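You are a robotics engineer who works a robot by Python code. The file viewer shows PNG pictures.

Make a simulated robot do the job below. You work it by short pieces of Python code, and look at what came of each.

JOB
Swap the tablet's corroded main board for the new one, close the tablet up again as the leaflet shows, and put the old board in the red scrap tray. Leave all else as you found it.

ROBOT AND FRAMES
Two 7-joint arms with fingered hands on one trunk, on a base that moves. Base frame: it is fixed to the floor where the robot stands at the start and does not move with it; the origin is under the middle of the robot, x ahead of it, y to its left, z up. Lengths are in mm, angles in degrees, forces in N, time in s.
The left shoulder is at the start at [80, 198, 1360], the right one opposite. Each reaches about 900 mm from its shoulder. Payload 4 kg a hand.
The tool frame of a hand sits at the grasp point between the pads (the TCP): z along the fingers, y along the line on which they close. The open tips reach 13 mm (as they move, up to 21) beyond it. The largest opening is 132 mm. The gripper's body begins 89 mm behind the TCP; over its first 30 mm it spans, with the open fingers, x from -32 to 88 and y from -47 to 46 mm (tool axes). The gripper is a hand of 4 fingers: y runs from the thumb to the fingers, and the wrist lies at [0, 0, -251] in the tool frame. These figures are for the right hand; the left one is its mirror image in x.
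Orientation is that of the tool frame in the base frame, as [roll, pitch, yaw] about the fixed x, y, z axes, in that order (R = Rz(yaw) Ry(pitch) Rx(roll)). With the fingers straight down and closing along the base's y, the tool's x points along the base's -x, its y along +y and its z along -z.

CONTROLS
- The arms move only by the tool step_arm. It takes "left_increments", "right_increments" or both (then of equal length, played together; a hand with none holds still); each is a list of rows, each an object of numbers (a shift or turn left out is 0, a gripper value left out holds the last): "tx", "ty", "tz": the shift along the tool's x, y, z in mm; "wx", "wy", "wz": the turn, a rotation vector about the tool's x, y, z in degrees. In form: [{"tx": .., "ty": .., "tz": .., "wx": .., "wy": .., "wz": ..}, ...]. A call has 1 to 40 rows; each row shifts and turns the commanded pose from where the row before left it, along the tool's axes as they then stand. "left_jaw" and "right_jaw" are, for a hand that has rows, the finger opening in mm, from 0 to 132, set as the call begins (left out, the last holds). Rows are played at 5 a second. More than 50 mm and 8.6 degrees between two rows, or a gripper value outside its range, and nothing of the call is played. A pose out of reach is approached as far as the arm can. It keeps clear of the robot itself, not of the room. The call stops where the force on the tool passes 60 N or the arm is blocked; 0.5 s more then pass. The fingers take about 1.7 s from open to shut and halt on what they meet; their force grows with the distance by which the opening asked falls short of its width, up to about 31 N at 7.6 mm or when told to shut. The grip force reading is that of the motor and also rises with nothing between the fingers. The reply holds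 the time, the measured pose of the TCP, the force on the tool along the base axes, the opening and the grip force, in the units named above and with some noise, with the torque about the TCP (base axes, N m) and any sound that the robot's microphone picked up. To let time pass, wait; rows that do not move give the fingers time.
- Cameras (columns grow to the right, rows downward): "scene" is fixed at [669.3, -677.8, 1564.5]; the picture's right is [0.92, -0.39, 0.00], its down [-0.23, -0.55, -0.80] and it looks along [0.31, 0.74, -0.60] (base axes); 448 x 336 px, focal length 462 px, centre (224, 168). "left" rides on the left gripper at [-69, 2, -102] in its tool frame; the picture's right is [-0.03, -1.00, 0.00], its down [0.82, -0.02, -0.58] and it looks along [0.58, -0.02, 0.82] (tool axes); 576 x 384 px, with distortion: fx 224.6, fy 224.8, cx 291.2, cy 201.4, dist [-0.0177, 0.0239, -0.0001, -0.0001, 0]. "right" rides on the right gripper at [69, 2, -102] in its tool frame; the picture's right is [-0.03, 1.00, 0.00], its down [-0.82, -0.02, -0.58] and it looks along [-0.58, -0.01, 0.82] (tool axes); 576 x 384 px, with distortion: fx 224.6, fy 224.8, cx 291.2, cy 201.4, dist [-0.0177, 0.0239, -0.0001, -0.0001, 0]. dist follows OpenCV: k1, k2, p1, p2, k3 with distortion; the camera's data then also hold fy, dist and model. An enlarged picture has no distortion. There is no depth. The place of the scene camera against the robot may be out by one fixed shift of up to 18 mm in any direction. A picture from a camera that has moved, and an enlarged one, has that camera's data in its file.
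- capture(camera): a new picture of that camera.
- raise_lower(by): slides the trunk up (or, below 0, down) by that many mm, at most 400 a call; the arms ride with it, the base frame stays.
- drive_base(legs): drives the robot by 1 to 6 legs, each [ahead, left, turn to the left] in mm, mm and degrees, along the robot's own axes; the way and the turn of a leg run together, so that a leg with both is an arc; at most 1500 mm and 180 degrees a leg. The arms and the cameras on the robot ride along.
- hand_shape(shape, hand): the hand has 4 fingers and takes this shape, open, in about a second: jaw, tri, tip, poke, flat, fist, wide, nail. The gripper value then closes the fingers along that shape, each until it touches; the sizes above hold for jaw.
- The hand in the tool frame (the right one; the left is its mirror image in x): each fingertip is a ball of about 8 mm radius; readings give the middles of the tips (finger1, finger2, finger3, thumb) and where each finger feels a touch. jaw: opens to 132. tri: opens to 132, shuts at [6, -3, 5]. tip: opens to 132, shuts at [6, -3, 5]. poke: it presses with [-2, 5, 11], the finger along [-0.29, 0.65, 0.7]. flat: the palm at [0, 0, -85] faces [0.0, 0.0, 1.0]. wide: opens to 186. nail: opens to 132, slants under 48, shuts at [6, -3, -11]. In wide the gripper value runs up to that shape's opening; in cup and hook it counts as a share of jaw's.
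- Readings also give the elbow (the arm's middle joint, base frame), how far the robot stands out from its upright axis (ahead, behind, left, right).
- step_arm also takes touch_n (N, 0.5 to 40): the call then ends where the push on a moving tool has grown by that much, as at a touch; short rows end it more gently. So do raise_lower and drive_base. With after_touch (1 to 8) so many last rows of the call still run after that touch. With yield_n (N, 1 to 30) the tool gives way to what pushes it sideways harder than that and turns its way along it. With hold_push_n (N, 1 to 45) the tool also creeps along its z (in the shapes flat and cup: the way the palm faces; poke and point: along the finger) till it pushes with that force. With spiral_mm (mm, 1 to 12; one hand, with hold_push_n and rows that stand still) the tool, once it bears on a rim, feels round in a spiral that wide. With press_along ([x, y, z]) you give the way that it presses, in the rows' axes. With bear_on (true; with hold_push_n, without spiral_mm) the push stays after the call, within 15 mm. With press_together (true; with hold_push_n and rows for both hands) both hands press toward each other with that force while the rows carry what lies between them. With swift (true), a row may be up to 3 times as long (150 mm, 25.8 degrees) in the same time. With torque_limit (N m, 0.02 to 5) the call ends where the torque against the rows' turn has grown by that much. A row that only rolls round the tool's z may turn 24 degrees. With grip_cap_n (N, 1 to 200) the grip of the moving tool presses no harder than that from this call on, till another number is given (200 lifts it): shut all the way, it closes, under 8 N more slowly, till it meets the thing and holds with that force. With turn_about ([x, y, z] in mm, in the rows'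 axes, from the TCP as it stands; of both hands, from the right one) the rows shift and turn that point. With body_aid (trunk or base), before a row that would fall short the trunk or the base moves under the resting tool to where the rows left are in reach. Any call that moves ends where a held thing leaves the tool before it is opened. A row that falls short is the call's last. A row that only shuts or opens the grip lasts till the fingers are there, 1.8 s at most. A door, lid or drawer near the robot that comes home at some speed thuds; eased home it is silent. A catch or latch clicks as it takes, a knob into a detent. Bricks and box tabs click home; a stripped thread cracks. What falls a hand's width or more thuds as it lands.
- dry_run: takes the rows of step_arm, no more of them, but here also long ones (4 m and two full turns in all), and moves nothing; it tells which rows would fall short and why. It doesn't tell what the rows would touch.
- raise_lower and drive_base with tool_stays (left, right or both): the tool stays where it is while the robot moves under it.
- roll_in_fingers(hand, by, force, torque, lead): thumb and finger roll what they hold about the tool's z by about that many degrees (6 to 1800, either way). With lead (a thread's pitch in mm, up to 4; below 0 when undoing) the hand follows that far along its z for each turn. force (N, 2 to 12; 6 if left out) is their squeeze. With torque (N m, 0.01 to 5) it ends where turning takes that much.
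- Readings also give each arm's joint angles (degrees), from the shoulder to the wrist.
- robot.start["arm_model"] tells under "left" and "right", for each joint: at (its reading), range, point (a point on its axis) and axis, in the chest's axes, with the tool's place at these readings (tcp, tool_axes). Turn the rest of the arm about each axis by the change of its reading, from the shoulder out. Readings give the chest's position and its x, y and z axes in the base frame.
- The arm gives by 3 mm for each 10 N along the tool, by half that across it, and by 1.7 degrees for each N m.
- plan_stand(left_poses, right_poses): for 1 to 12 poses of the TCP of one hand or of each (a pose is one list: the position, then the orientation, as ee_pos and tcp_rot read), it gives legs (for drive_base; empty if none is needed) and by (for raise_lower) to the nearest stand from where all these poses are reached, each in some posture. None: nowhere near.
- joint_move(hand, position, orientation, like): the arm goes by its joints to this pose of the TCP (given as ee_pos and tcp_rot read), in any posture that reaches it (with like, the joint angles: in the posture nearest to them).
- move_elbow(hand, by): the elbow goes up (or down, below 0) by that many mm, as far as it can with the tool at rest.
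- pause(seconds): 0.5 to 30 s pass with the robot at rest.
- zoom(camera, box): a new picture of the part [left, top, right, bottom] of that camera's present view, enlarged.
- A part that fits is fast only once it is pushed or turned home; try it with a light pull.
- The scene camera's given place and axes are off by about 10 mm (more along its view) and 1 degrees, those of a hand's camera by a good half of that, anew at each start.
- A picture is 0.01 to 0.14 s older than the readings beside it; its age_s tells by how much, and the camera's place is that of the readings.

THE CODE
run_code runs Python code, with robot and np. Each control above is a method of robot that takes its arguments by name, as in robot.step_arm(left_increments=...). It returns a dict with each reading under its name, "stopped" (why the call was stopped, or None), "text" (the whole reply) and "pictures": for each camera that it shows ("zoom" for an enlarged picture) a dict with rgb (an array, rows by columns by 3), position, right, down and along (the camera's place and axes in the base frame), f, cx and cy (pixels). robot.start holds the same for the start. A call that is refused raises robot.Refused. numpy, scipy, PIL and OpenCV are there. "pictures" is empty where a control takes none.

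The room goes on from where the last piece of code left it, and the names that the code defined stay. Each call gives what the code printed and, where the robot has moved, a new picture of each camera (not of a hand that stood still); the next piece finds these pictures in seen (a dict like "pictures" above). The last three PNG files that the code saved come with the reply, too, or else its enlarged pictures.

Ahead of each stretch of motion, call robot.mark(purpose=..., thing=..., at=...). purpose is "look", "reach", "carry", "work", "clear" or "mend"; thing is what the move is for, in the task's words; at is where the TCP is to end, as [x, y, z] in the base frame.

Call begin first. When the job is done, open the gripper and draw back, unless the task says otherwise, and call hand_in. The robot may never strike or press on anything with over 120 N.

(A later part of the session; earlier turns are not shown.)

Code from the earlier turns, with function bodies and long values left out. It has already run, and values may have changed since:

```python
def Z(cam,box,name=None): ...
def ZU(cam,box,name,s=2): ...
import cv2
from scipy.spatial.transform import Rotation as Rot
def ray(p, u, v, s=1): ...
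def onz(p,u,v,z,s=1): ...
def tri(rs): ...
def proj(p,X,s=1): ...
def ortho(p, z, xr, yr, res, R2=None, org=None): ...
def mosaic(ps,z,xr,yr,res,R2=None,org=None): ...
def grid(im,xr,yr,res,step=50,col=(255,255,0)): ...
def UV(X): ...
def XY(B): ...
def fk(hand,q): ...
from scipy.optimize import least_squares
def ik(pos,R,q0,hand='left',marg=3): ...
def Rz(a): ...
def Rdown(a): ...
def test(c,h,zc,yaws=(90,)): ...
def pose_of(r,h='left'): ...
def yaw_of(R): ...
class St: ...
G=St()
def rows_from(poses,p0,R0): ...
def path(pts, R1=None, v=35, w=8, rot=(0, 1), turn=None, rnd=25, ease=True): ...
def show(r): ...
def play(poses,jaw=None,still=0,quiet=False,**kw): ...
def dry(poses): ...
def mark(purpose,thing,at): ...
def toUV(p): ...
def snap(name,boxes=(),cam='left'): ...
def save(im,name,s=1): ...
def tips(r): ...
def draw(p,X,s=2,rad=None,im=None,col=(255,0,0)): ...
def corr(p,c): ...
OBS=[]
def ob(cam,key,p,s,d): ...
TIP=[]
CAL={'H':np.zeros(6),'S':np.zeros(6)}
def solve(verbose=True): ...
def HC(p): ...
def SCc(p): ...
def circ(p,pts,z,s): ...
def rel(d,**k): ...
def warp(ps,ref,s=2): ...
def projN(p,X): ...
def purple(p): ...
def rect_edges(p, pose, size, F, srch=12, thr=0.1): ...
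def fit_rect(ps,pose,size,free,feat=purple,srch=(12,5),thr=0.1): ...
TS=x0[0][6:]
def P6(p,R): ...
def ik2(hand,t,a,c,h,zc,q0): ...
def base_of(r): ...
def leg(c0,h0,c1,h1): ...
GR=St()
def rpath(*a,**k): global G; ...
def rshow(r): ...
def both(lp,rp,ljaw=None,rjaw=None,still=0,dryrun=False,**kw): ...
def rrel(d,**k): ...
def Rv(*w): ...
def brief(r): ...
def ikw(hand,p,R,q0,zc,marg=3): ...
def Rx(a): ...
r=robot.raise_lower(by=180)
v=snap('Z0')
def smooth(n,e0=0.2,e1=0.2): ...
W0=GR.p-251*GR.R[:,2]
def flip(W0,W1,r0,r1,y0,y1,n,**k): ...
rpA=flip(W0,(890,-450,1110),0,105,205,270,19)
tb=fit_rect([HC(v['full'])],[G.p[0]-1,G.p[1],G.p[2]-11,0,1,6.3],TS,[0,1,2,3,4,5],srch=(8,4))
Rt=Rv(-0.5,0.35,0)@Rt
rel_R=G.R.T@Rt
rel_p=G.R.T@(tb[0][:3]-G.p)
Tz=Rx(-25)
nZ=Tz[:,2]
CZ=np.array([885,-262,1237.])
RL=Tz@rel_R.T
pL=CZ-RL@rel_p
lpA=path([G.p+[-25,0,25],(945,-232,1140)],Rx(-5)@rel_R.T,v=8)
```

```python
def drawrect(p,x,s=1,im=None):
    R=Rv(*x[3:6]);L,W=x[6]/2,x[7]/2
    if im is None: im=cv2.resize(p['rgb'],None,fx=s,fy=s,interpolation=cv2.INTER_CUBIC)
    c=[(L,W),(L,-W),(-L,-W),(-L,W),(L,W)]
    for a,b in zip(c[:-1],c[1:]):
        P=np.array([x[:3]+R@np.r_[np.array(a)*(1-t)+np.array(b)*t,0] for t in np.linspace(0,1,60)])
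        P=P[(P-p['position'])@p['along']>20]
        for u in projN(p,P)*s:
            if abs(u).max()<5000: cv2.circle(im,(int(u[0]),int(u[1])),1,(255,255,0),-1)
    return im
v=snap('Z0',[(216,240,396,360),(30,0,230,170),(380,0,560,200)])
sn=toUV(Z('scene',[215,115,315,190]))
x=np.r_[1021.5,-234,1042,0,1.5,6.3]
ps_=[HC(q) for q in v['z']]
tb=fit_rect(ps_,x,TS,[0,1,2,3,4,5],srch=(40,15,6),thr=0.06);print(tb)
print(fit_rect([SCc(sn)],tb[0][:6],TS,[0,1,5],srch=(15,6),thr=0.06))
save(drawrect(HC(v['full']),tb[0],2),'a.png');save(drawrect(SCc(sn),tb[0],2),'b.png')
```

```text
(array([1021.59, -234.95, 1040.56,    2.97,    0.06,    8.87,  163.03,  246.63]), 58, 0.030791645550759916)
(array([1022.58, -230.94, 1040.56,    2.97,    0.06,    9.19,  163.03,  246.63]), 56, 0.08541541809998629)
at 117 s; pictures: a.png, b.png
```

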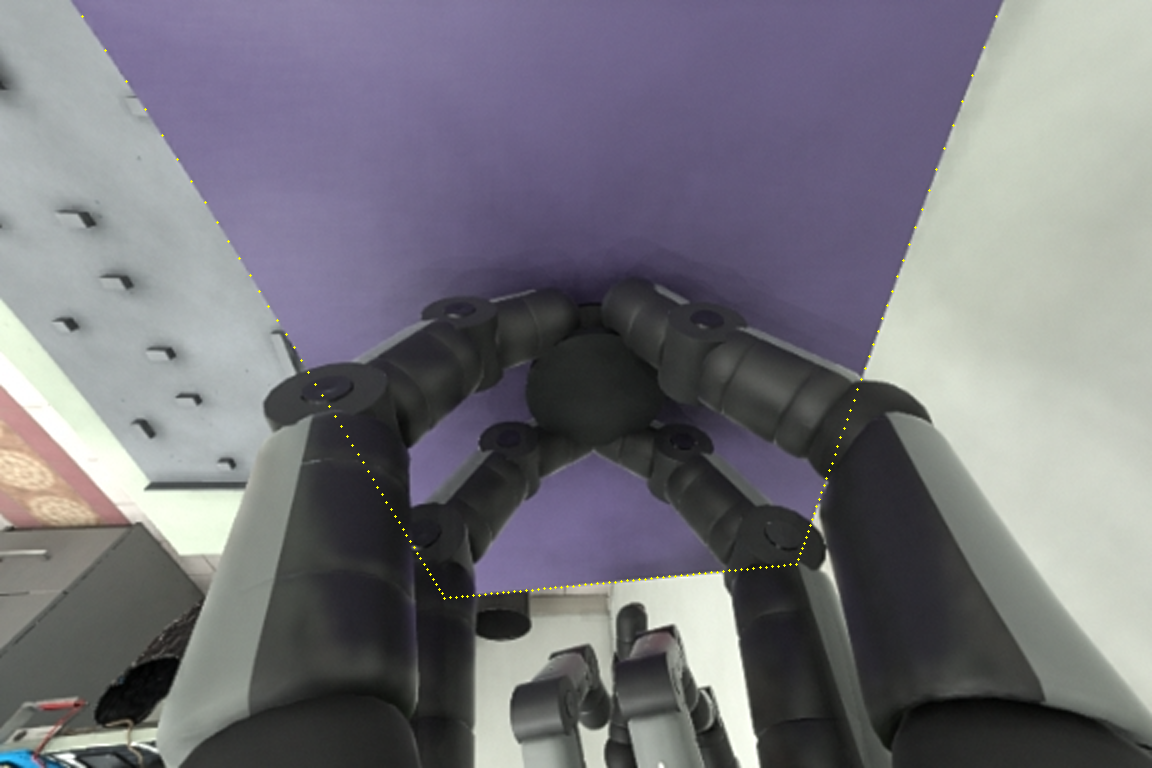

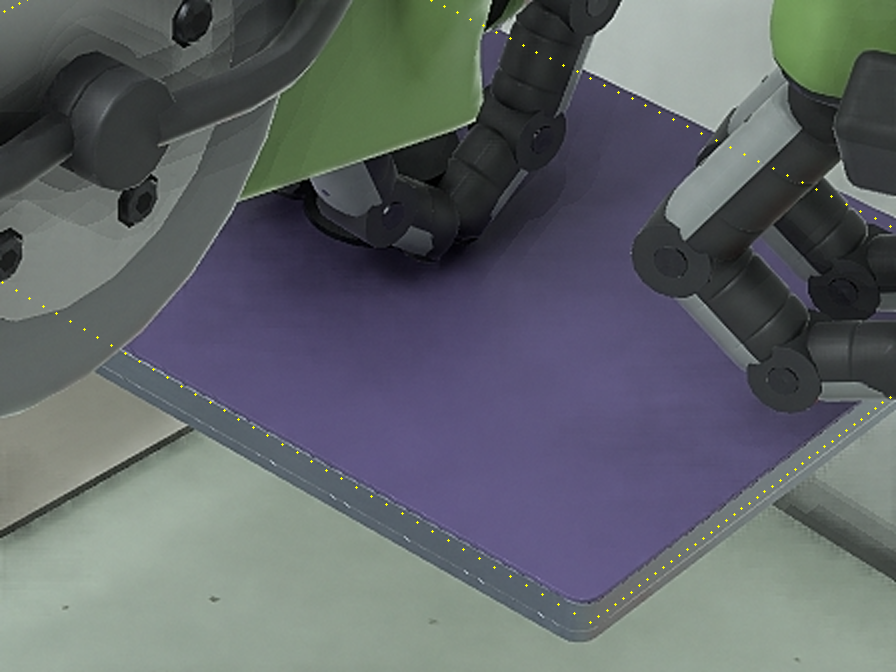

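```python
pm,Rm=pose_of(G.last)
Rt=Rv(-0.5,0.35,0)@Rv(*tb[0][3:6])
rel_R=Rm.T@Rt;rel_p=Rm.T@(tb[0][:3]+[0,0,0.8]-pm);print(rel_p)
RL=Tz@rel_R.T;pL=CZ-RL@rel_p;print(pL)
lpA=path([G.p+[-20,0,20],(945,-232,1140)],Rx(-5)@rel_R.T,v=8)
both(lpA,rpA,dryrun=True)
robot.mark(purpose='reach',thing='tablet frame (from the screen side)',at=XY(rpA[-1][0]).tolist())
r=both(lpA,rpA)
r=robot.hand_shape(shape='wide',hand='right');G.last=r
print(r['right_joint angles'],UV(r['right_elbow']),r['left_fingertips'])
RR=Rx(-205)@Rdown(270)
W0=GR.p-251*GR.R[:,2]
rpB=flip(W0,CZ-(45+251)*nZ,105,205,270,270,17)
lpB=path([(900,-240,1230),pL],RL,v=15,rnd=60)
print(len(lpB));both(lpB,rpB,dryrun=True)
```

```text
[ 0.28  1.31 11.41]
[ 885.99 -256.55 1247.07]
19 every row is in reach
left fingertips at the last pose, as now bent (base frame): [[956.0, 44.0, 1136.0], [968.0, 10.0, 1139.0], [978.0, 11.0, 1139.0], [975.0, 50.0, 1136.0]]
right fingertips at the last pose, as now bent (base frame): [[1020.0, -397.0, 1185.0], [1023.0, -406.0, 1150.0], [1044.0, -400.0, 1150.0], [1042.0, -434.0, 1177.0]]
t 121.2 stop: stopped in row 18 (left hand): the arm was blocked; the commanded pose is now the measured one | pos [ 946.08 -230.62 1128.6 ] err [0. 0. 0.] yaw 263.0 rerr [-7.39  0.09 -7.87] | F [-0.14  0.97  0.2 ] T [0.   0.01 0.  ] | w 7.1 gf 22.3
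    left_touch: [[-18.4, 12.3, 1.0], [14.5, 5.4, 4.9], [16.6, -1.9, 2.8], [-16.7, -5.9, 0.7]]
    left joints allow a turn about the tool's z of: [130.0, -230.0]
    right joints allow a turn about the tool's z of: [210.0, -140.0]
    the left wrist leant on something, up to 60 N
    heard: pop, thud, thud
    hardest press of base, trunk or arm so far: 55 N
    stops so far: 3
    stopped in row 18 (left hand): the arm was blocked; the commanded pose is now the measured one
RIGHT pos [ 899.52 -694.86 1161.2 ] err [0. 0. 0.] yaw 121.1 rerr [-87.53  50.83  44.8 ] | F [-0.23  0.69 -0.4 ] T [-0.05  0.01  0.  ] | w 0.0 gf 0.0 {}
[-2.6, 12.0, 25.2, 59.2, 46.0, 111.4, -38.1] [ 587.06 -452.75 1131.8 ] [[-18.3, 14.1, 2.5], [18.0, 6.9, 4.0], [18.1, -3.2, 3.7], [-21.3, -5.4, 2.4]]
13
17 right hand would fall short: row 11, 12, 13, 14, 15, 16, 17 (row 11: joint 5, 6 at its end (1 is at the shoulder); short by 60.0 mm and 8.0 degrees; no clear posture reaches the last pose from here; it does with the base 0.0 mm ahead and -450.0 to the left; with body_aid the robot looks for a place from which the rows are in reach)
left fingertips at the last pose, as now bent (base frame): [[900.0, 23.0, 1235.0], [906.0, -7.0, 1255.0], [916.0, -7.0, 1256.0], [920.0, 27.0, 1236.0]]
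right fingertips at the last pose, as now bent (base frame): [[640.0, -541.0, 1051.0], [664.0, -517.0, 1065.0], [766.0, -513.0, 891.0], [743.0, -537.0, 880.0]]
at 122 s; hardest press of base, trunk or arm so far: 55 N; pictures: scene, right, left
```

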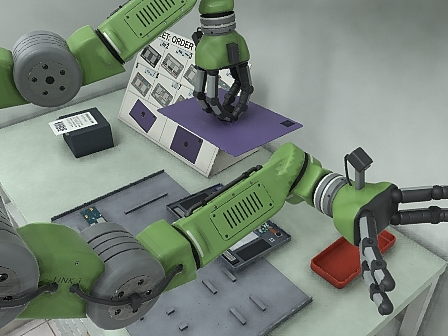

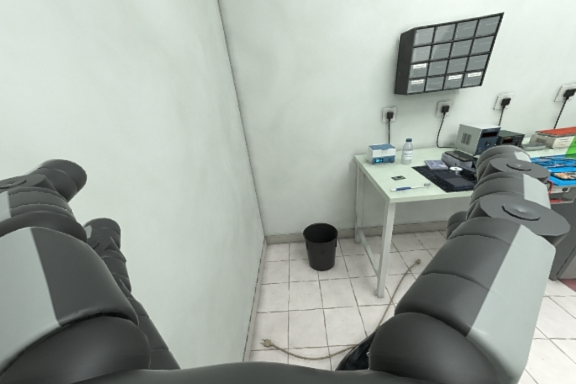

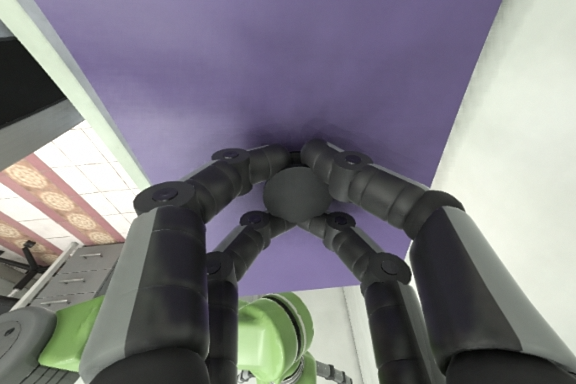

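```python
G.p,G.R=pose_of(G.last);GR.p,GR.R=pose_of(G.last,'right')
print(G.p,GR.p,GR.p-251*GR.R[:,2]);print(G.log[-1]['text'])
a=ZU('scene',[150,165,310,285],'a.png')
b=ZU('scene',[40,130,330,336],'b.png')
c=ZU('scene',[150,60,350,210],'c.png')
```

```text
[ 943.97 -232.62 1130.5 ] [ 898.91 -695.21 1162.5 ] [ 898.51 -446.42 1129.25]
time_s: 121.2
left_ee_pos: [973.3, 30.6, 1128.6]
left_tcp_rot: [-178.2, -7.4, -81.5]
left_ft_force: [-0.4, 0.9, 0.2]
left_ft_torque: [0.0, 0.01, 0.0]
left_grip_width: 7.1
left_grip_force: 22.3
left_shape: jaw
left_fingertips: [[-18.3, 14.1, 2.5], [18.0, 6.9, 4.0], [18.1, -3.2, 3.7], [-21.3, -5.4, 2.4]]
left_touch: [[-18.4, 12.3, 1.0], [14.5, 5.4, 4.9], [16.6, -1.9, 2.8], [-16.7, -5.9, 0.7]]
left_joint angles: [-13.9, 26.4, 51.4, 42.0, 118.3, 158.9, -58.5]
left_elbow: [674.2, 53.2, 1259.5]
right_ee_pos: [1052.5, -429.2, 1161.2]
right_tcp_rot: [-30.6, -81.2, 136.6]
right_ft_force: [-0.4, 0.6, -0.4]
right_ft_torque: [-0.05, 0.0, 0.0]
right_grip_width: 0.0
right_grip_force: 0.0
right_shape: poke
right_fingertips: [[18.0, 10.9, -32.8], [-18.1, 10.6, -33.0], [-17.8, -11.0, -32.7], [-0.4, -0.1, 4.9]]
right_joint angles: [-2.6, 12.3, 25.0, 58.8, 45.9, 111.5, -37.9]
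right_elbow: [689.4, -282.6, 1132.3]
left joints allow a turn about the tool's z of: [130.0, -230.0]
right joints allow a turn about the tool's z of: [210.0, -140.0]
the left wrist leant on something, up to 60 N
trunk travel left (down, up): [-820.0, 20.0]
robot x, y, heading: [402.5, -162.7, 15.1]
stands out: [658.0, 275.0, 280.0, 444.0]
chest position: [406.6, -164.2, 1409.9]
chest axes: [[0.9649, 0.2624, -0.0032], [-0.2624, 0.965, 0.0002], [0.0031, 0.0007, 1.0]]
heard: pop, thud, thud
hardest press of base, trunk or arm so far: 55 N
stops so far: 3
stopped in row 18 (left hand): the arm was blocked; the commanded pose is now the measured one
at 122 s; hardest press of base, trunk or arm so far: 55 N; pictures: a.png, b.png, c.png
```

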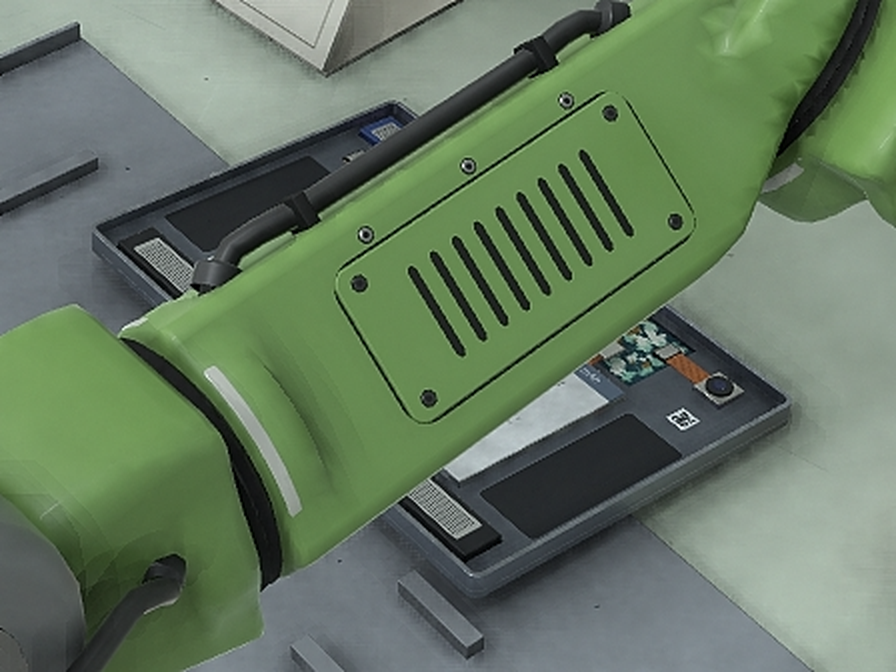

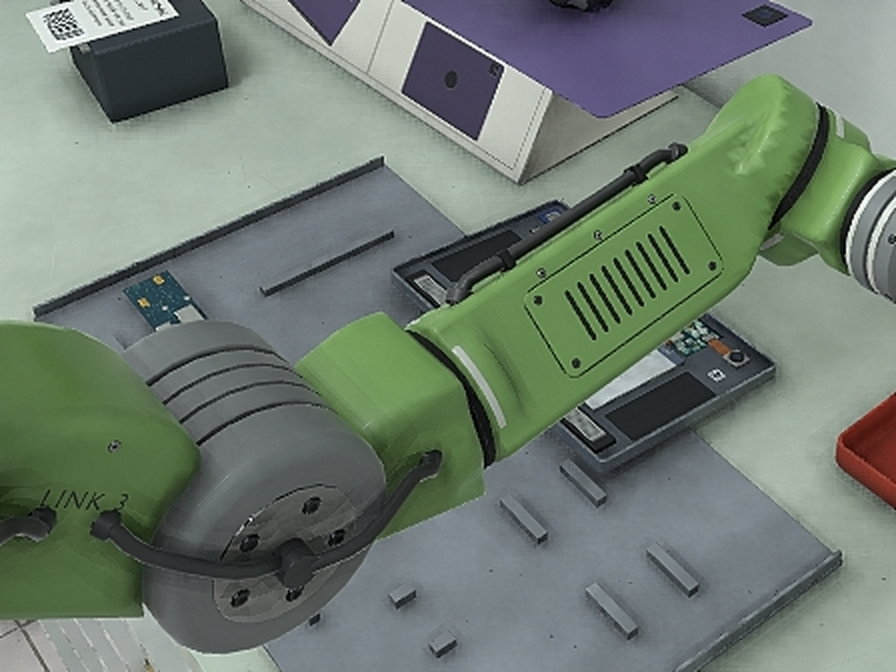

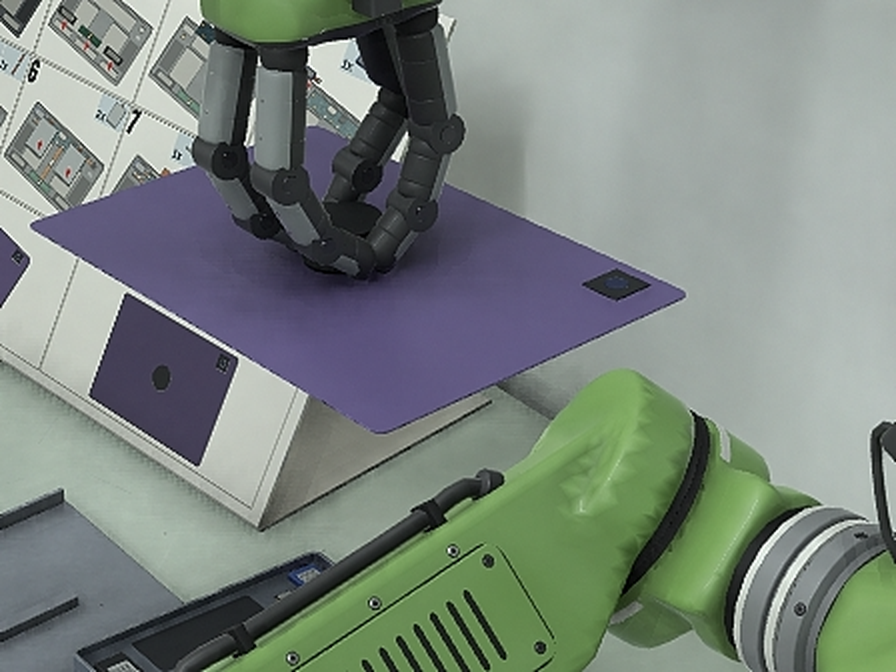

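```python
v=snap('Z1',[(216,240,396,360),(30,0,230,170),(380,0,560,200)])
pm,Rm=pose_of(G.last)
xg=np.r_[pm+Rm@rel_p,Rot.from_matrix(Rm@rel_R).as_rotvec(degrees=True)]
tb=fit_rect([HC(q) for q in v['z']],xg,TS,[0,1,2,3,4,5],srch=(40,15,6),thr=0.06);print(xg,tb)
Rt=Rv(-0.5,0.35,0)@Rv(*tb[0][3:6]);rel_R=Rm.T@Rt;rel_p=Rm.T@(tb[0][:3]+[0,0,0.8]-pm);print(rel_p)
lp=path([(900,-130,1133),(865,-30,1130)],rel_R.T,v=28,rnd=60)
W0=GR.p-251*GR.R[:,2]
print(Rot.from_matrix(GR.R@Rdown(270).T).as_rotvec(degrees=True))
from scipy.spatial.transform import Slerp
sl=Slerp([0,1],Rot.from_matrix([GR.R,Rdown(272)]))
rp=[(GR.p,GR.R)]*2
for s in smooth(17):
    R=sl(min(s,1)).as_matrix();W=W0+np.array([20*s,110*s**3,215*s]);rp.append((W+251*R[:,2],R))
print(rp[-1][0]);both(lp,rp,dryrun=True)
```

```text
[ 942.82 -234.23 1119.18   -4.56    0.88    0.85] (array([ 943.21, -233.17, 1117.85,   -3.89,    0.55,    0.25,  163.03,  246.63]), 58, 0.020062847524732363)
[-0.88  1.05 11.81]
[-97.55  -4.02  -3.38]
[ 918.51 -336.42 1093.25]
19 every row is in reach
left fingertips at the last pose, as now bent (base frame): [[826.0, 219.0, 1125.0], [838.0, 184.0, 1125.0], [848.0, 186.0, 1125.0], [845.0, 225.0, 1125.0]]
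right fingertips at the last pose, as now bent (base frame): [[883.0, -125.0, 1104.0], [873.0, -90.0, 1105.0], [1065.0, -30.0, 1104.0], [1074.0, -63.0, 1106.0]]
at 122 s; hardest press of base, trunk or arm so far: 55 N; pictures: scene, 271_zoom.png, 272_zoom.png, 273_zoom.png
```

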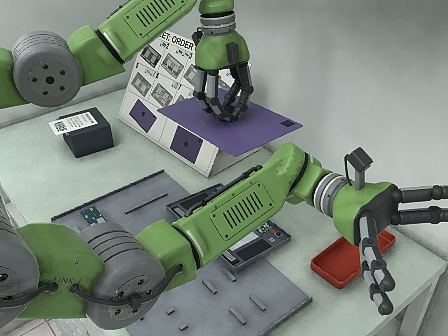

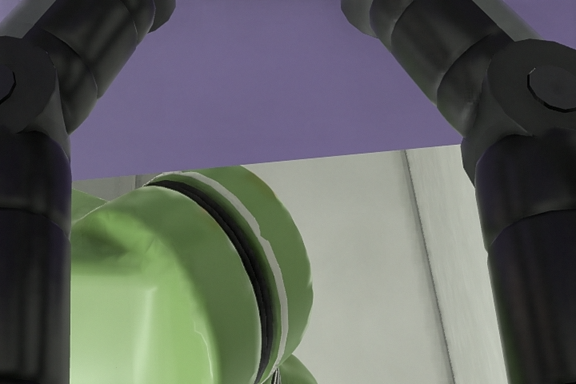

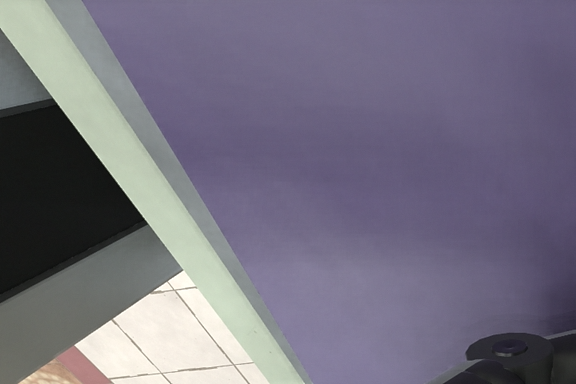

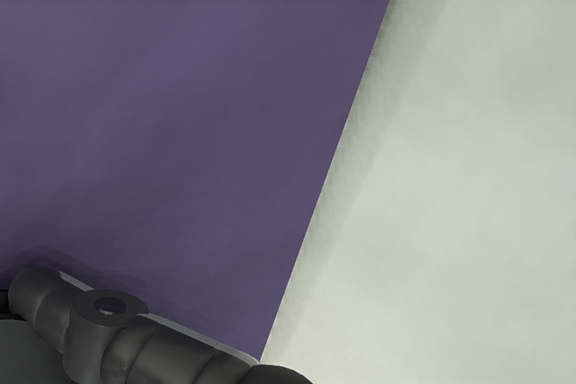

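```python
robot.mark(purpose='mend',thing='tablet body (dropped)',at=XY(rp[-1][0]).tolist())
r=both(lp,rp,rjaw=182)
print(UV(r['chest position']),r['left_joint angles'],r['right_joint angles'])
a=ZU('scene',[160,175,305,280],'a.png')
vr=snap('B0r',[(170,20,440,200)],cam='right');save(vr['z'][0],'b.png',2)
```

```text
t 127.3 stop: None | pos [ 865.08  -28.   1128.7 ] err [ 0.08  2.   -1.3 ] yaw 262.9 rerr [ 0.01 -0.15  0.1 ] | F [ 0.1  -0.03 -0.5 ] T [-0.02  0.01 -0.01] | w 7.1 gf 21.9
    left_touch: [[-18.3, 12.6, 1.7], [14.8, 5.6, 5.6], [16.0, -1.5, 3.0], [-17.2, -6.3, 1.0]]
    left joints allow a turn about the tool's z of: [90.0, -250.0]
    right joints allow a turn about the tool's z of: [230.0, -130.0]
    hardest press of base, trunk or arm so far: 55 N
    stops so far: 3
RIGHT pos [ 918.58 -335.38 1093.1 ] err [ 0.08  1.04 -0.15] yaw 271.9 rerr [-0.1 -0.  -0.1] | F [-0.2   0.78 -0.1 ] T [-0.03 -0.03 -0.01] | w 181.3 gf 0.1 {}
[ 348.27 -266.05 1413.3 ] [7.4, -7.9, 91.6, 35.5, 111.5, 161.7, -84.6] [-15.0, 18.0, 52.8, 47.5, 104.8, 165.0, -62.3]
at 127 s; hardest press of base, trunk or arm so far: 55 N; pictures: scene, right, left, a.png, b.png
```

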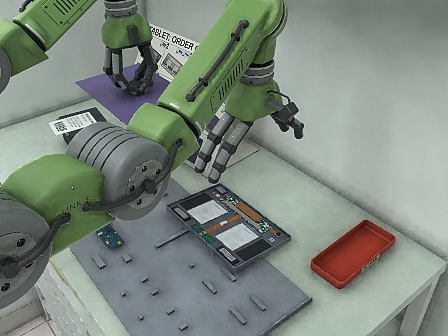

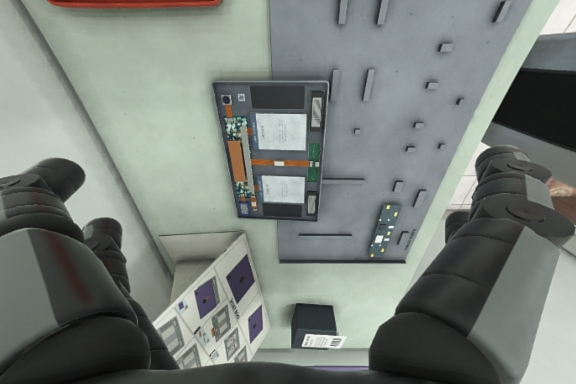

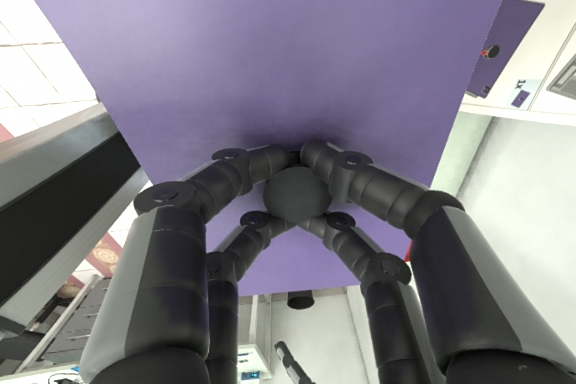

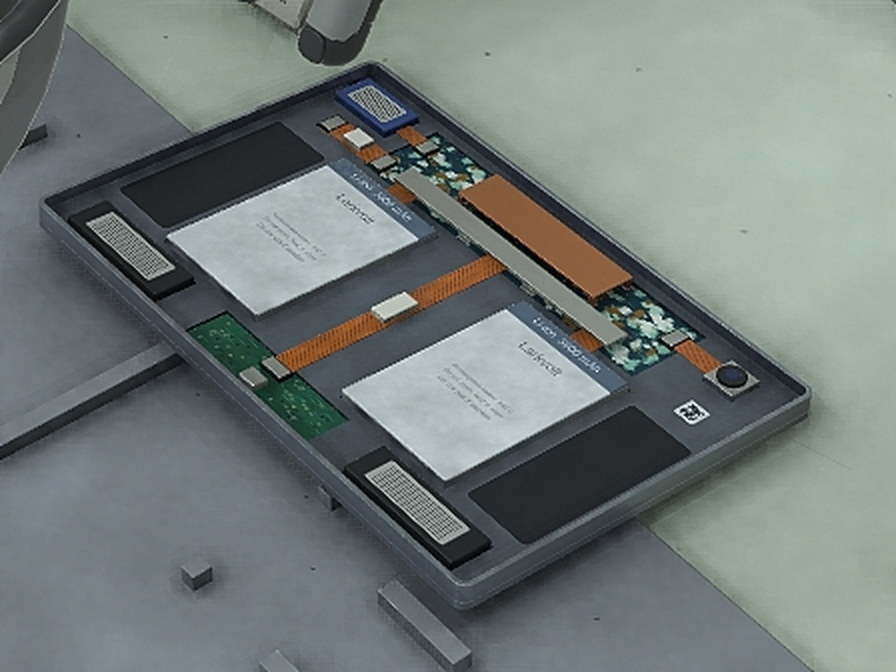

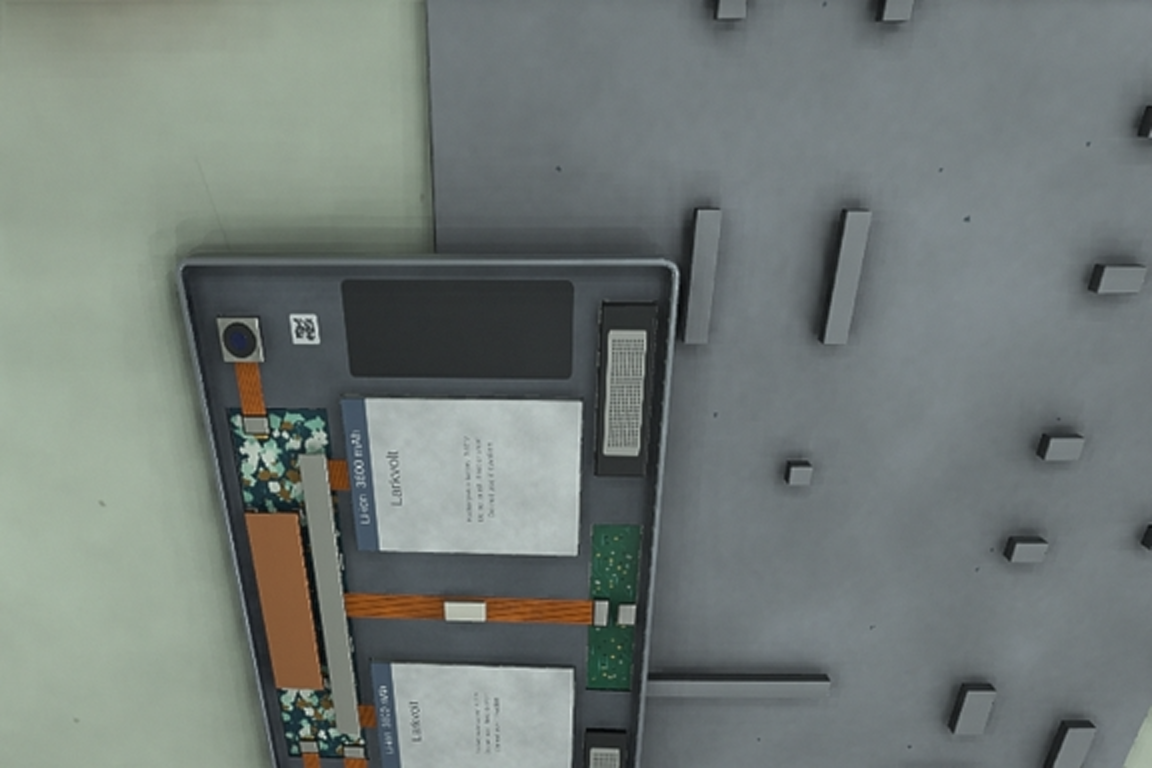

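```python
SB0=snap('B0s',[(160,178,230,230),(190,180,260,232),(225,205,295,257),(195,225,265,277),(200,180,240,210),(220,193,260,223),(250,215,290,245)],cam='scene')
RB0=snap('B0r',[(205,70,301,134),(215,120,311,184),(222,165,318,229),(270,70,366,134),(270,120,366,184),(270,165,366,229)],cam='right')
save(SB0['z'][4],'a.png',2);save(SB0['z'][5],'b.png',2);save(SB0['z'][6],'c.png',2)
```

```text
at 127 s; hardest press of base, trunk or arm so far: 55 N; pictures: a.png, b.png, c.png
```

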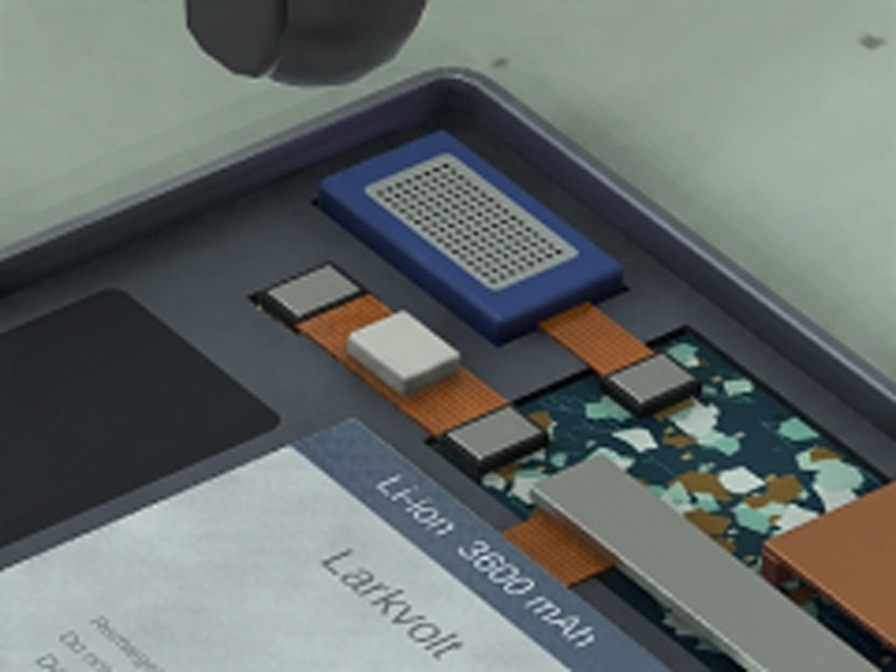

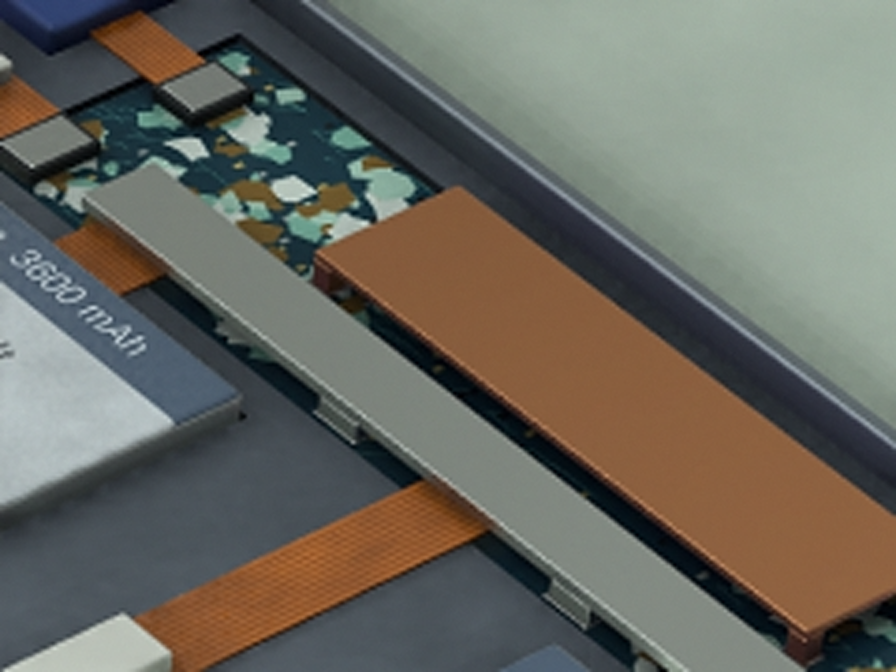

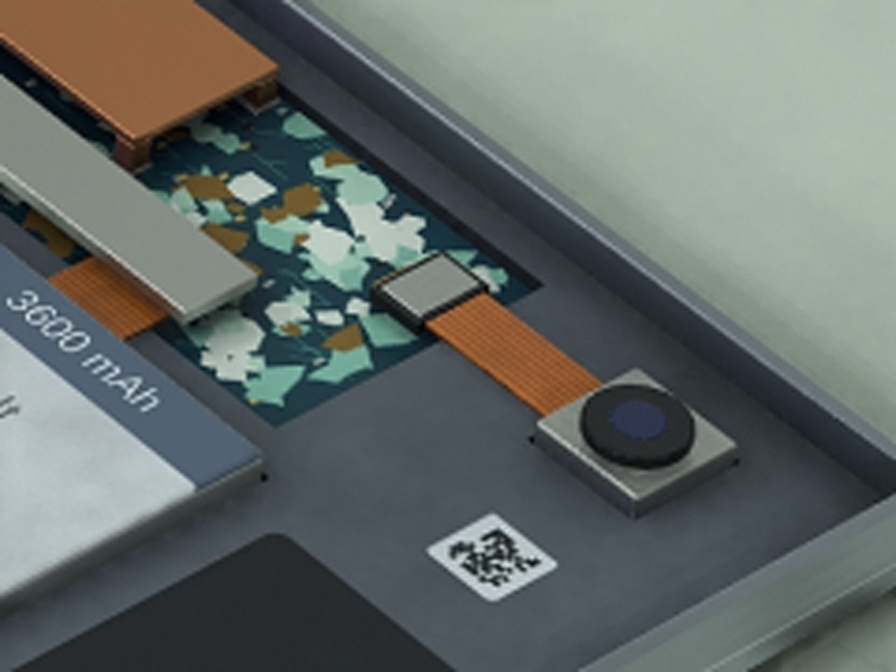

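```python
save(RB0['z'][0],'a.png',2);save(RB0['z'][1],'b.png',2);save(RB0['z'][2],'c.png',2)
```

```text
at 127 s; hardest press of base, trunk or arm so far: 55 N; pictures: a.png, b.png, c.png
```

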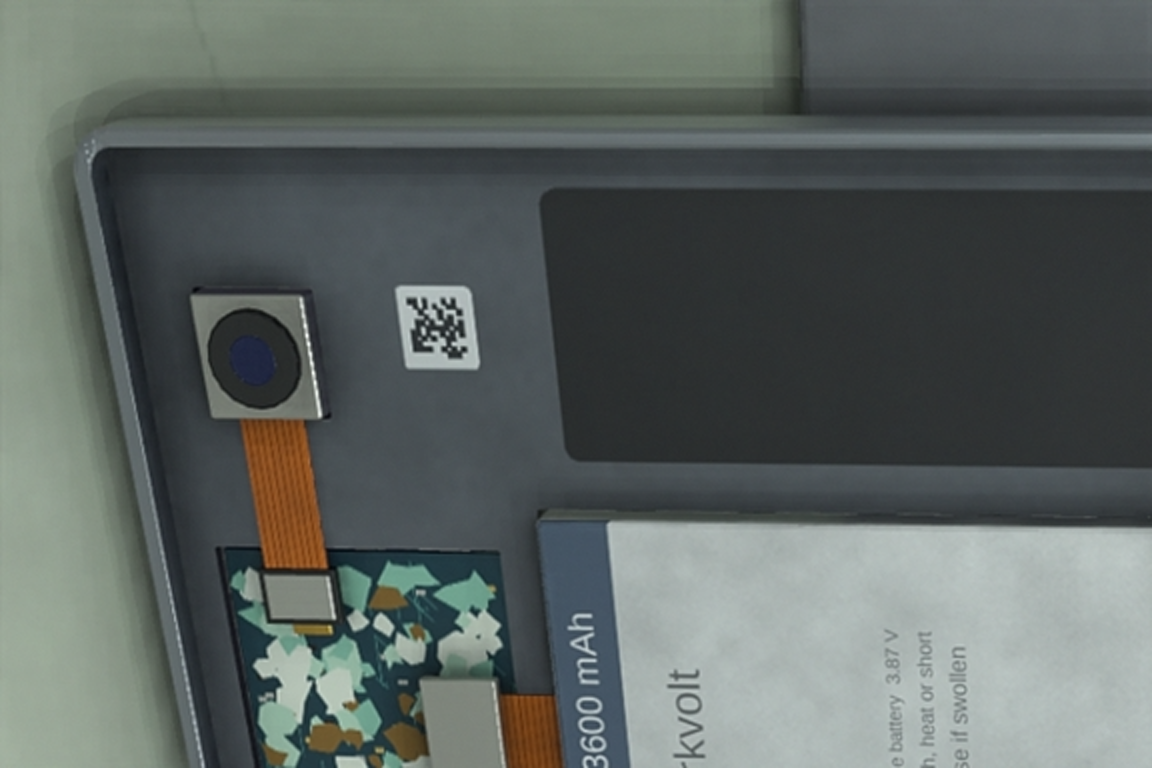

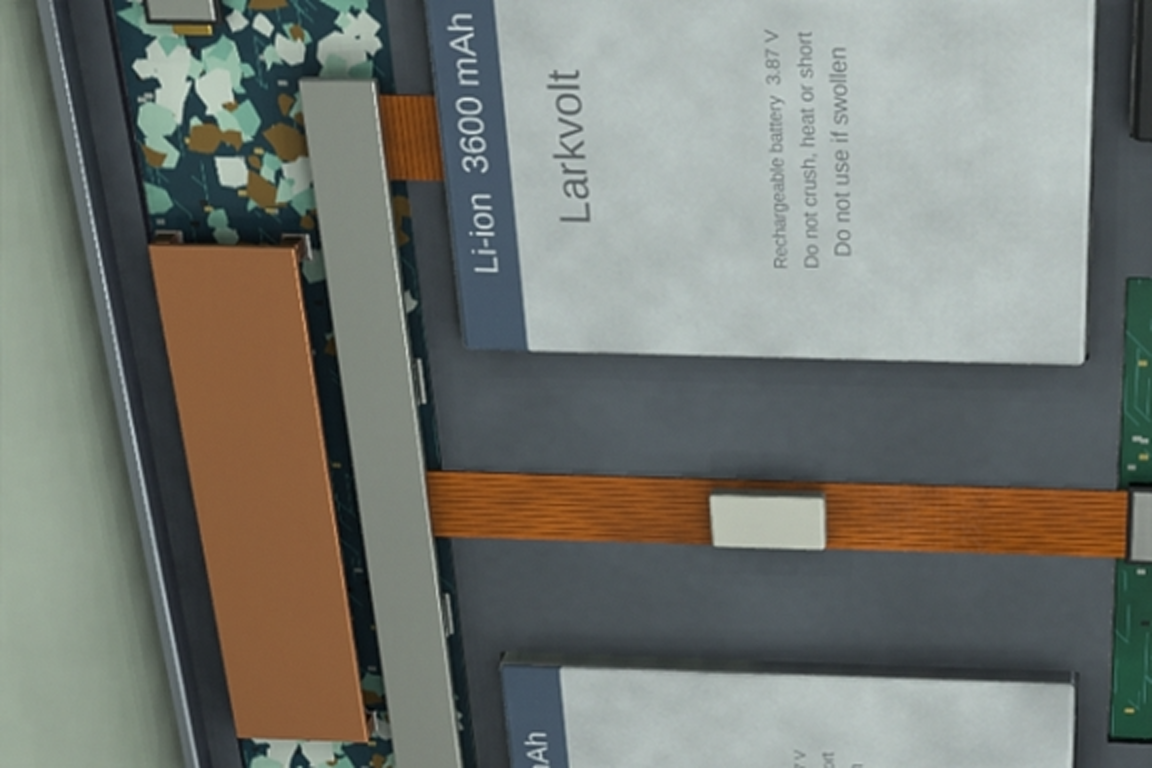

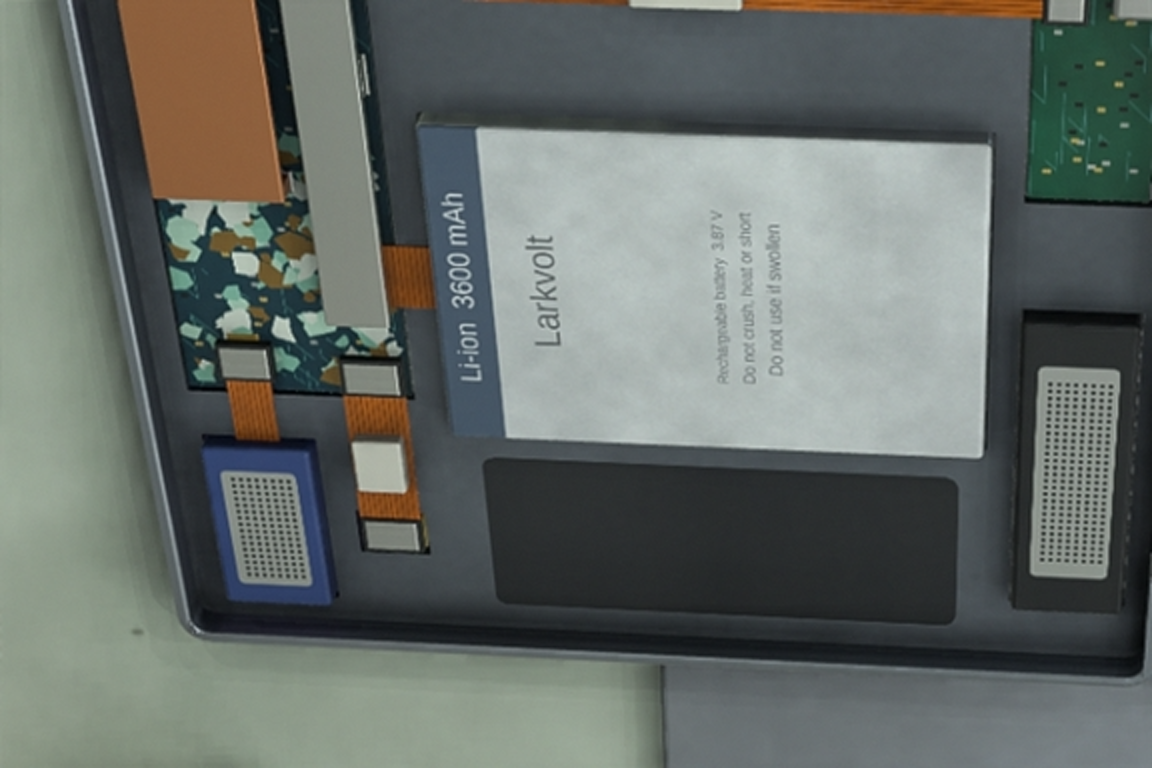

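```python
CAL['R']=np.zeros(6)
PRI={'H':[4,4,4,.6,.6,.6],'R':[4,4,4,.6,.6,.6],'S':[10,10,15,1,1,1]}
def solve(verbose=True,showp=True):
    names=sorted({o[0] for o in OBS if sum(q[0]==o[0] for q in OBS)>1}); keys=sorted({o[2] for o in OBS if o[1]!='S'})
    X0=[tri([ray(corr(o[3],CAL[o[1]]),o[4],o[5],o[6]) for o in OBS if o[0]==n])[0] for n in names]
    nk=len(keys)
    grp={}
    for i,(n,cam,key,p,u,v,s) in enumerate(OBS):
        if n in names: grp.setdefault((cam,key,id(p)),[p,[],[]]);g=grp[(cam,key,id(p))];g[1].append(names.index(n));g[2].append((u/s,v/s))
    def un(x): return {'H':x[:6],'S':x[6:12],'R':x[12:18]},dict(zip(keys,x[18:18+6*nk].reshape(-1,6))),x[18+6*nk:].reshape(-1,3)
    def f(x,lab=None):
        C,K,P=un(x);r=[]
        for (cam,key,_),(p,idx,uv) in grp.items():
            q=corr(p,C[cam]+(K[key] if cam!='S' else 0));X=P[idx];d=(X-q['position'])@q['along']
            e=(projN(q,X)-np.array(uv))/q['f']*d[:,None];r.append(e.ravel()/0.2)
            if lab is not None: lab+= [(names[i],key,ee) for i,ee in zip(idx,e)]
        for cam,key,p,u,v,s,X in TIP:
            q=corr(p,C[cam]); d=(X-q['position'])@q['along']
            e=(proj(q,X,s)-(u,v))/s/q['f']*d; r.append(e/0.8)
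            if lab is not None: lab.append(('tip',key,e))
        for c in PRI: r.append(C[c]/PRI[c])
        for k in keys: r.append(K[k]/[.7,.7,.7,.1,.1,.1])
        return np.concatenate(r)
    x0=np.r_[CAL['H'],CAL['S'],CAL['R'],np.zeros(6*nk),np.ravel(X0)]
    s=least_squares(f,x0,loss='soft_l1',f_scale=2,max_nfev=40)
    C,K,P=un(s.x);lab=[];f(s.x,lab)
    CAL.update({k:v.copy() for k,v in C.items()})
    P=dict(zip(names,P))
    if verbose:
        print(C,K); print([(n,k,e.round(1).tolist()) for n,k,e in lab if np.linalg.norm(e)>0.5 and n!='tip'])
        if showp:
            for n in P: print(n,P[n])
    return P,K
def RC(p): return corr(p,CAL['R'])
rz=toUV(Z('right',[170,20,440,200]))
ob('R','B0r',rz,2,{'cn':(800,474),'nl+-':(849,210),'nl--':(871,211),'nl-+':(848,344),'nl++':(826,343),'s3':(941,170),'s4':(966,218),'s5':(715,414)})
s4_,s5_,s6_=SB0['z'][4:7];r0,r1,r2=RB0['z'][:3]
ob('S','S',s6_,2,{'b_cam-+':(537,423),'b_cam--':(637,499),'b_cam+-':(737,446),'b_lens':(639,421),'b_cc':(431,287),'b_qr':(492,557),'b_st--':(186,316),'b_st+-':(257,272),'b_cu--':(132,139),'b_cu+-':(278,66),'b_batR+-':(262,459),'b_pk+-':(541,287),'b_pk--':(274,427)})
ob('R','B0r',r0,2,{'b_cam-+':(321,418),'b_cam--':(303,294),'b_cam+-':(191,294),'b_lens':(253,360),'b_cc':(298,597),'b_qr':(438,327),'b_st--':(495,679),'b_st+-':(420,678),'b_batR+-':(538,519),'b_pk+-':(217,547),'b_pk--':(499,551)})
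ob('R','B0r',r1,2,{'b_cu--':(294,249),'b_cu+-':(149,245)})
ob('S','S',s5_,2,{'b_cu-+':(316,254),'b_cu++':(458,185),'b_st-+':(84,195),'b_st++':(154,160),'b_batL+-':(241,398)})
ob('S','S',s4_,2,{'b_spc':(652,378),'b_sfc':(496,433),'b_sfc2':(313,290),'b_sfb':(404,344),'b_spk':(472,221),'b_pk++':(688,325)})
ob('R','B0r',r2,2,{'b_cu-+':(283,202),'b_cu++':(154,198),'b_st-+':(387,327),'b_st++':(326,326),'b_batL+-':(418,126),'b_spc':(245,364),'b_sfc':(371,381),'b_sfc2':(392,537),'b_sfb':(379,466),'b_spk':(267,529),'b_pk++':(188,391)})
tr=tips_r=(lambda r:(np.array(r['right_fingertips'])@pose_of(r,'right')[1].T+pose_of(r,'right')[0]))
vz=snap('B0rt',[(20,130,164,250),(420,120,564,250)],cam='right')
PT,KV=solve()
save(np.hstack([draw(RC(q),tr(G.last),1,8) for q in vz['z']]),'a.png')
save(SB0['z'][0],'b.png',2);save(SB0['z'][3],'c.png',2)
```

```text
{'H': array([-6.06,  0.86,  2.31, -0.5 ,  0.45,  0.52]), 'S': array([ 2.22,  5.05,  8.18,  0.75, -0.48,  0.07]), 'R': array([ 1.87,  2.8 , -2.33, -0.5 ,  0.45,  0.14])} {'B0r': array([ 0.06,  0.08, -0.07, -0.01,  0.01,  0.  ]), 'v0': array([-0.02,  0.  ,  0.31, -0.  ,  0.03,  0.01]), 'v1': array([-0.01, -0.01, -0.34, -0.02, -0.02, -0.03]), 'v2': array([ 0.46,  0.46, -0.01, -0.02,  0.02,  0.  ])}
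[]
b_batL+- [ 971.54 -207.74  851.58]
b_batR+- [ 973.49 -312.18  851.46]
b_cam+- [1012.85 -336.9   848.18]
b_cam-+ [ 999.14 -323.33  849.24]
b_cam-- [ 999.15 -337.26  849.73]
b_cc [1005.6  -301.43  847.23]
b_cu++ [1012.04 -194.19  849.79]
b_cu+- [1013.52 -269.92  849.72]
b_cu-+ [ 992.82 -193.97  850.37]
b_cu-- [ 994.07 -269.83  850.81]
b_lens [1006.06 -330.12  850.49]
b_pk++ [1012.51 -156.79  846.29]
b_pk+- [1015.24 -307.1   845.75]
b_pk-- [ 979.2  -307.64  848.82]
b_qr [ 983.82 -333.51  848.54]
b_sfb [ 982.52 -145.85  851.76]
b_sfc [ 982.85 -161.01  849.38]
b_sfc2 [ 982.16 -129.9   849.39]
b_spc [1002.42 -163.24  848.2 ]
b_spk [1002.07 -132.36  850.51]
b_st++ [ 988.42 -172.34  851.24]
b_st+- [ 990.4  -292.6   851.64]
b_st-+ [ 979.09 -172.22  851.25]
b_st-- [ 981.01 -292.5   851.24]
cn [ 808.12 -285.99  850.32]
knob [1059.54 -221.16  869.27]
nl++ [ 807.96 -330.96  850.25]
nl+- [ 808.16 -369.72  849.94]
nl-+ [ 800.42 -330.87  850.6 ]
nl-- [ 801.04 -369.6   849.89]
nr++ [ 808.62 -416.73  849.85]
nr-+ [ 800.57 -417.14  850.73]
nr-- [ 801.2  -455.73  849.78]
s1 [ 774.42 -439.89  843.66]
s2 [ 767.87 -426.25  843.54]
s3 [ 779.35 -380.35  843.54]
s4 [ 767.33 -367.09  843.54]
s5 [ 840.63 -305.39  843.71]
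s6 [ 857.96 -278.54  843.83]
w+- [1134.94 -328.86  853.84]
w-+ [1114.72 -309.55  853.71]
w-- [1115.01 -329.39  853.59]
at 127 s; hardest press of base, trunk or arm so far: 55 N; pictures: a.png, b.png, c.png
```

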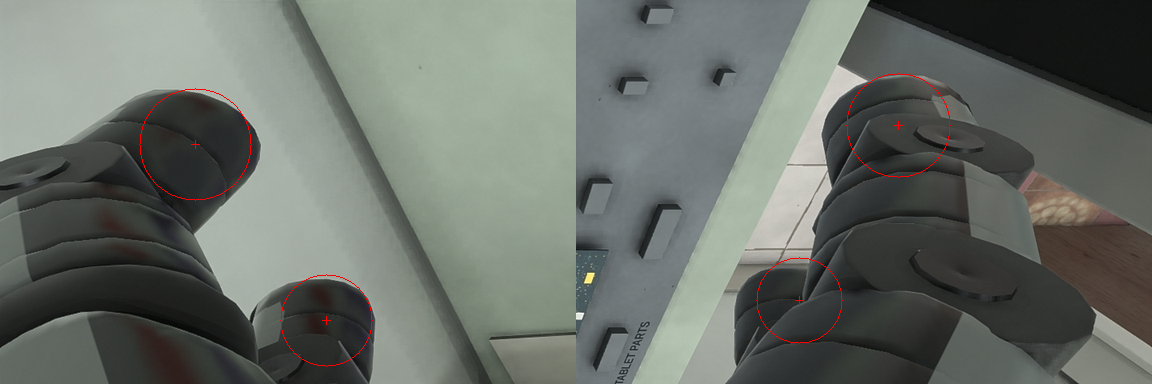

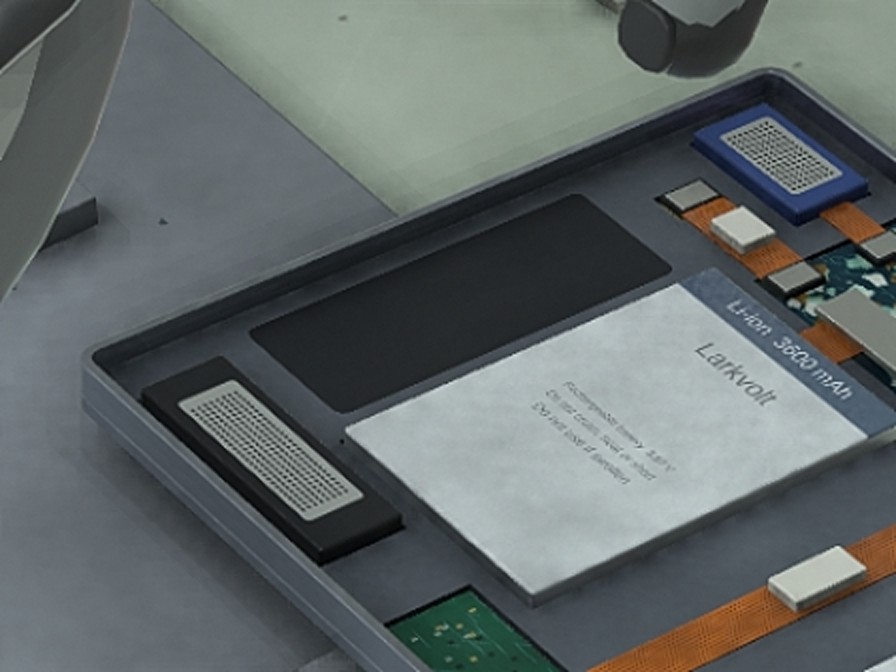

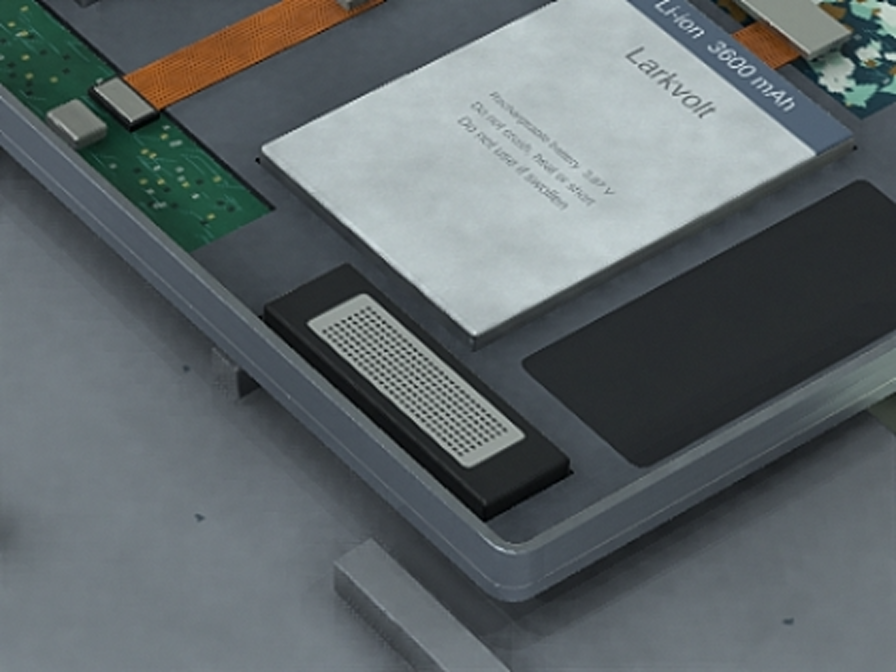

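```python
pb={k:v for k,v in PT.items() if k.startswith('b_')}
x=np.r_[941.3,-233.1,856.6,0,3.7,0.95,TS]
im=drawrect(RC(rz),x,2);save(im,'a.png')
sa_=toUV(Z('scene',[160,175,305,280]));save(drawrect(SCc(sa_),x,2),'b.png')
```

```text
at 127 s; hardest press of base, trunk or arm so far: 55 N; pictures: a.png, b.png
```

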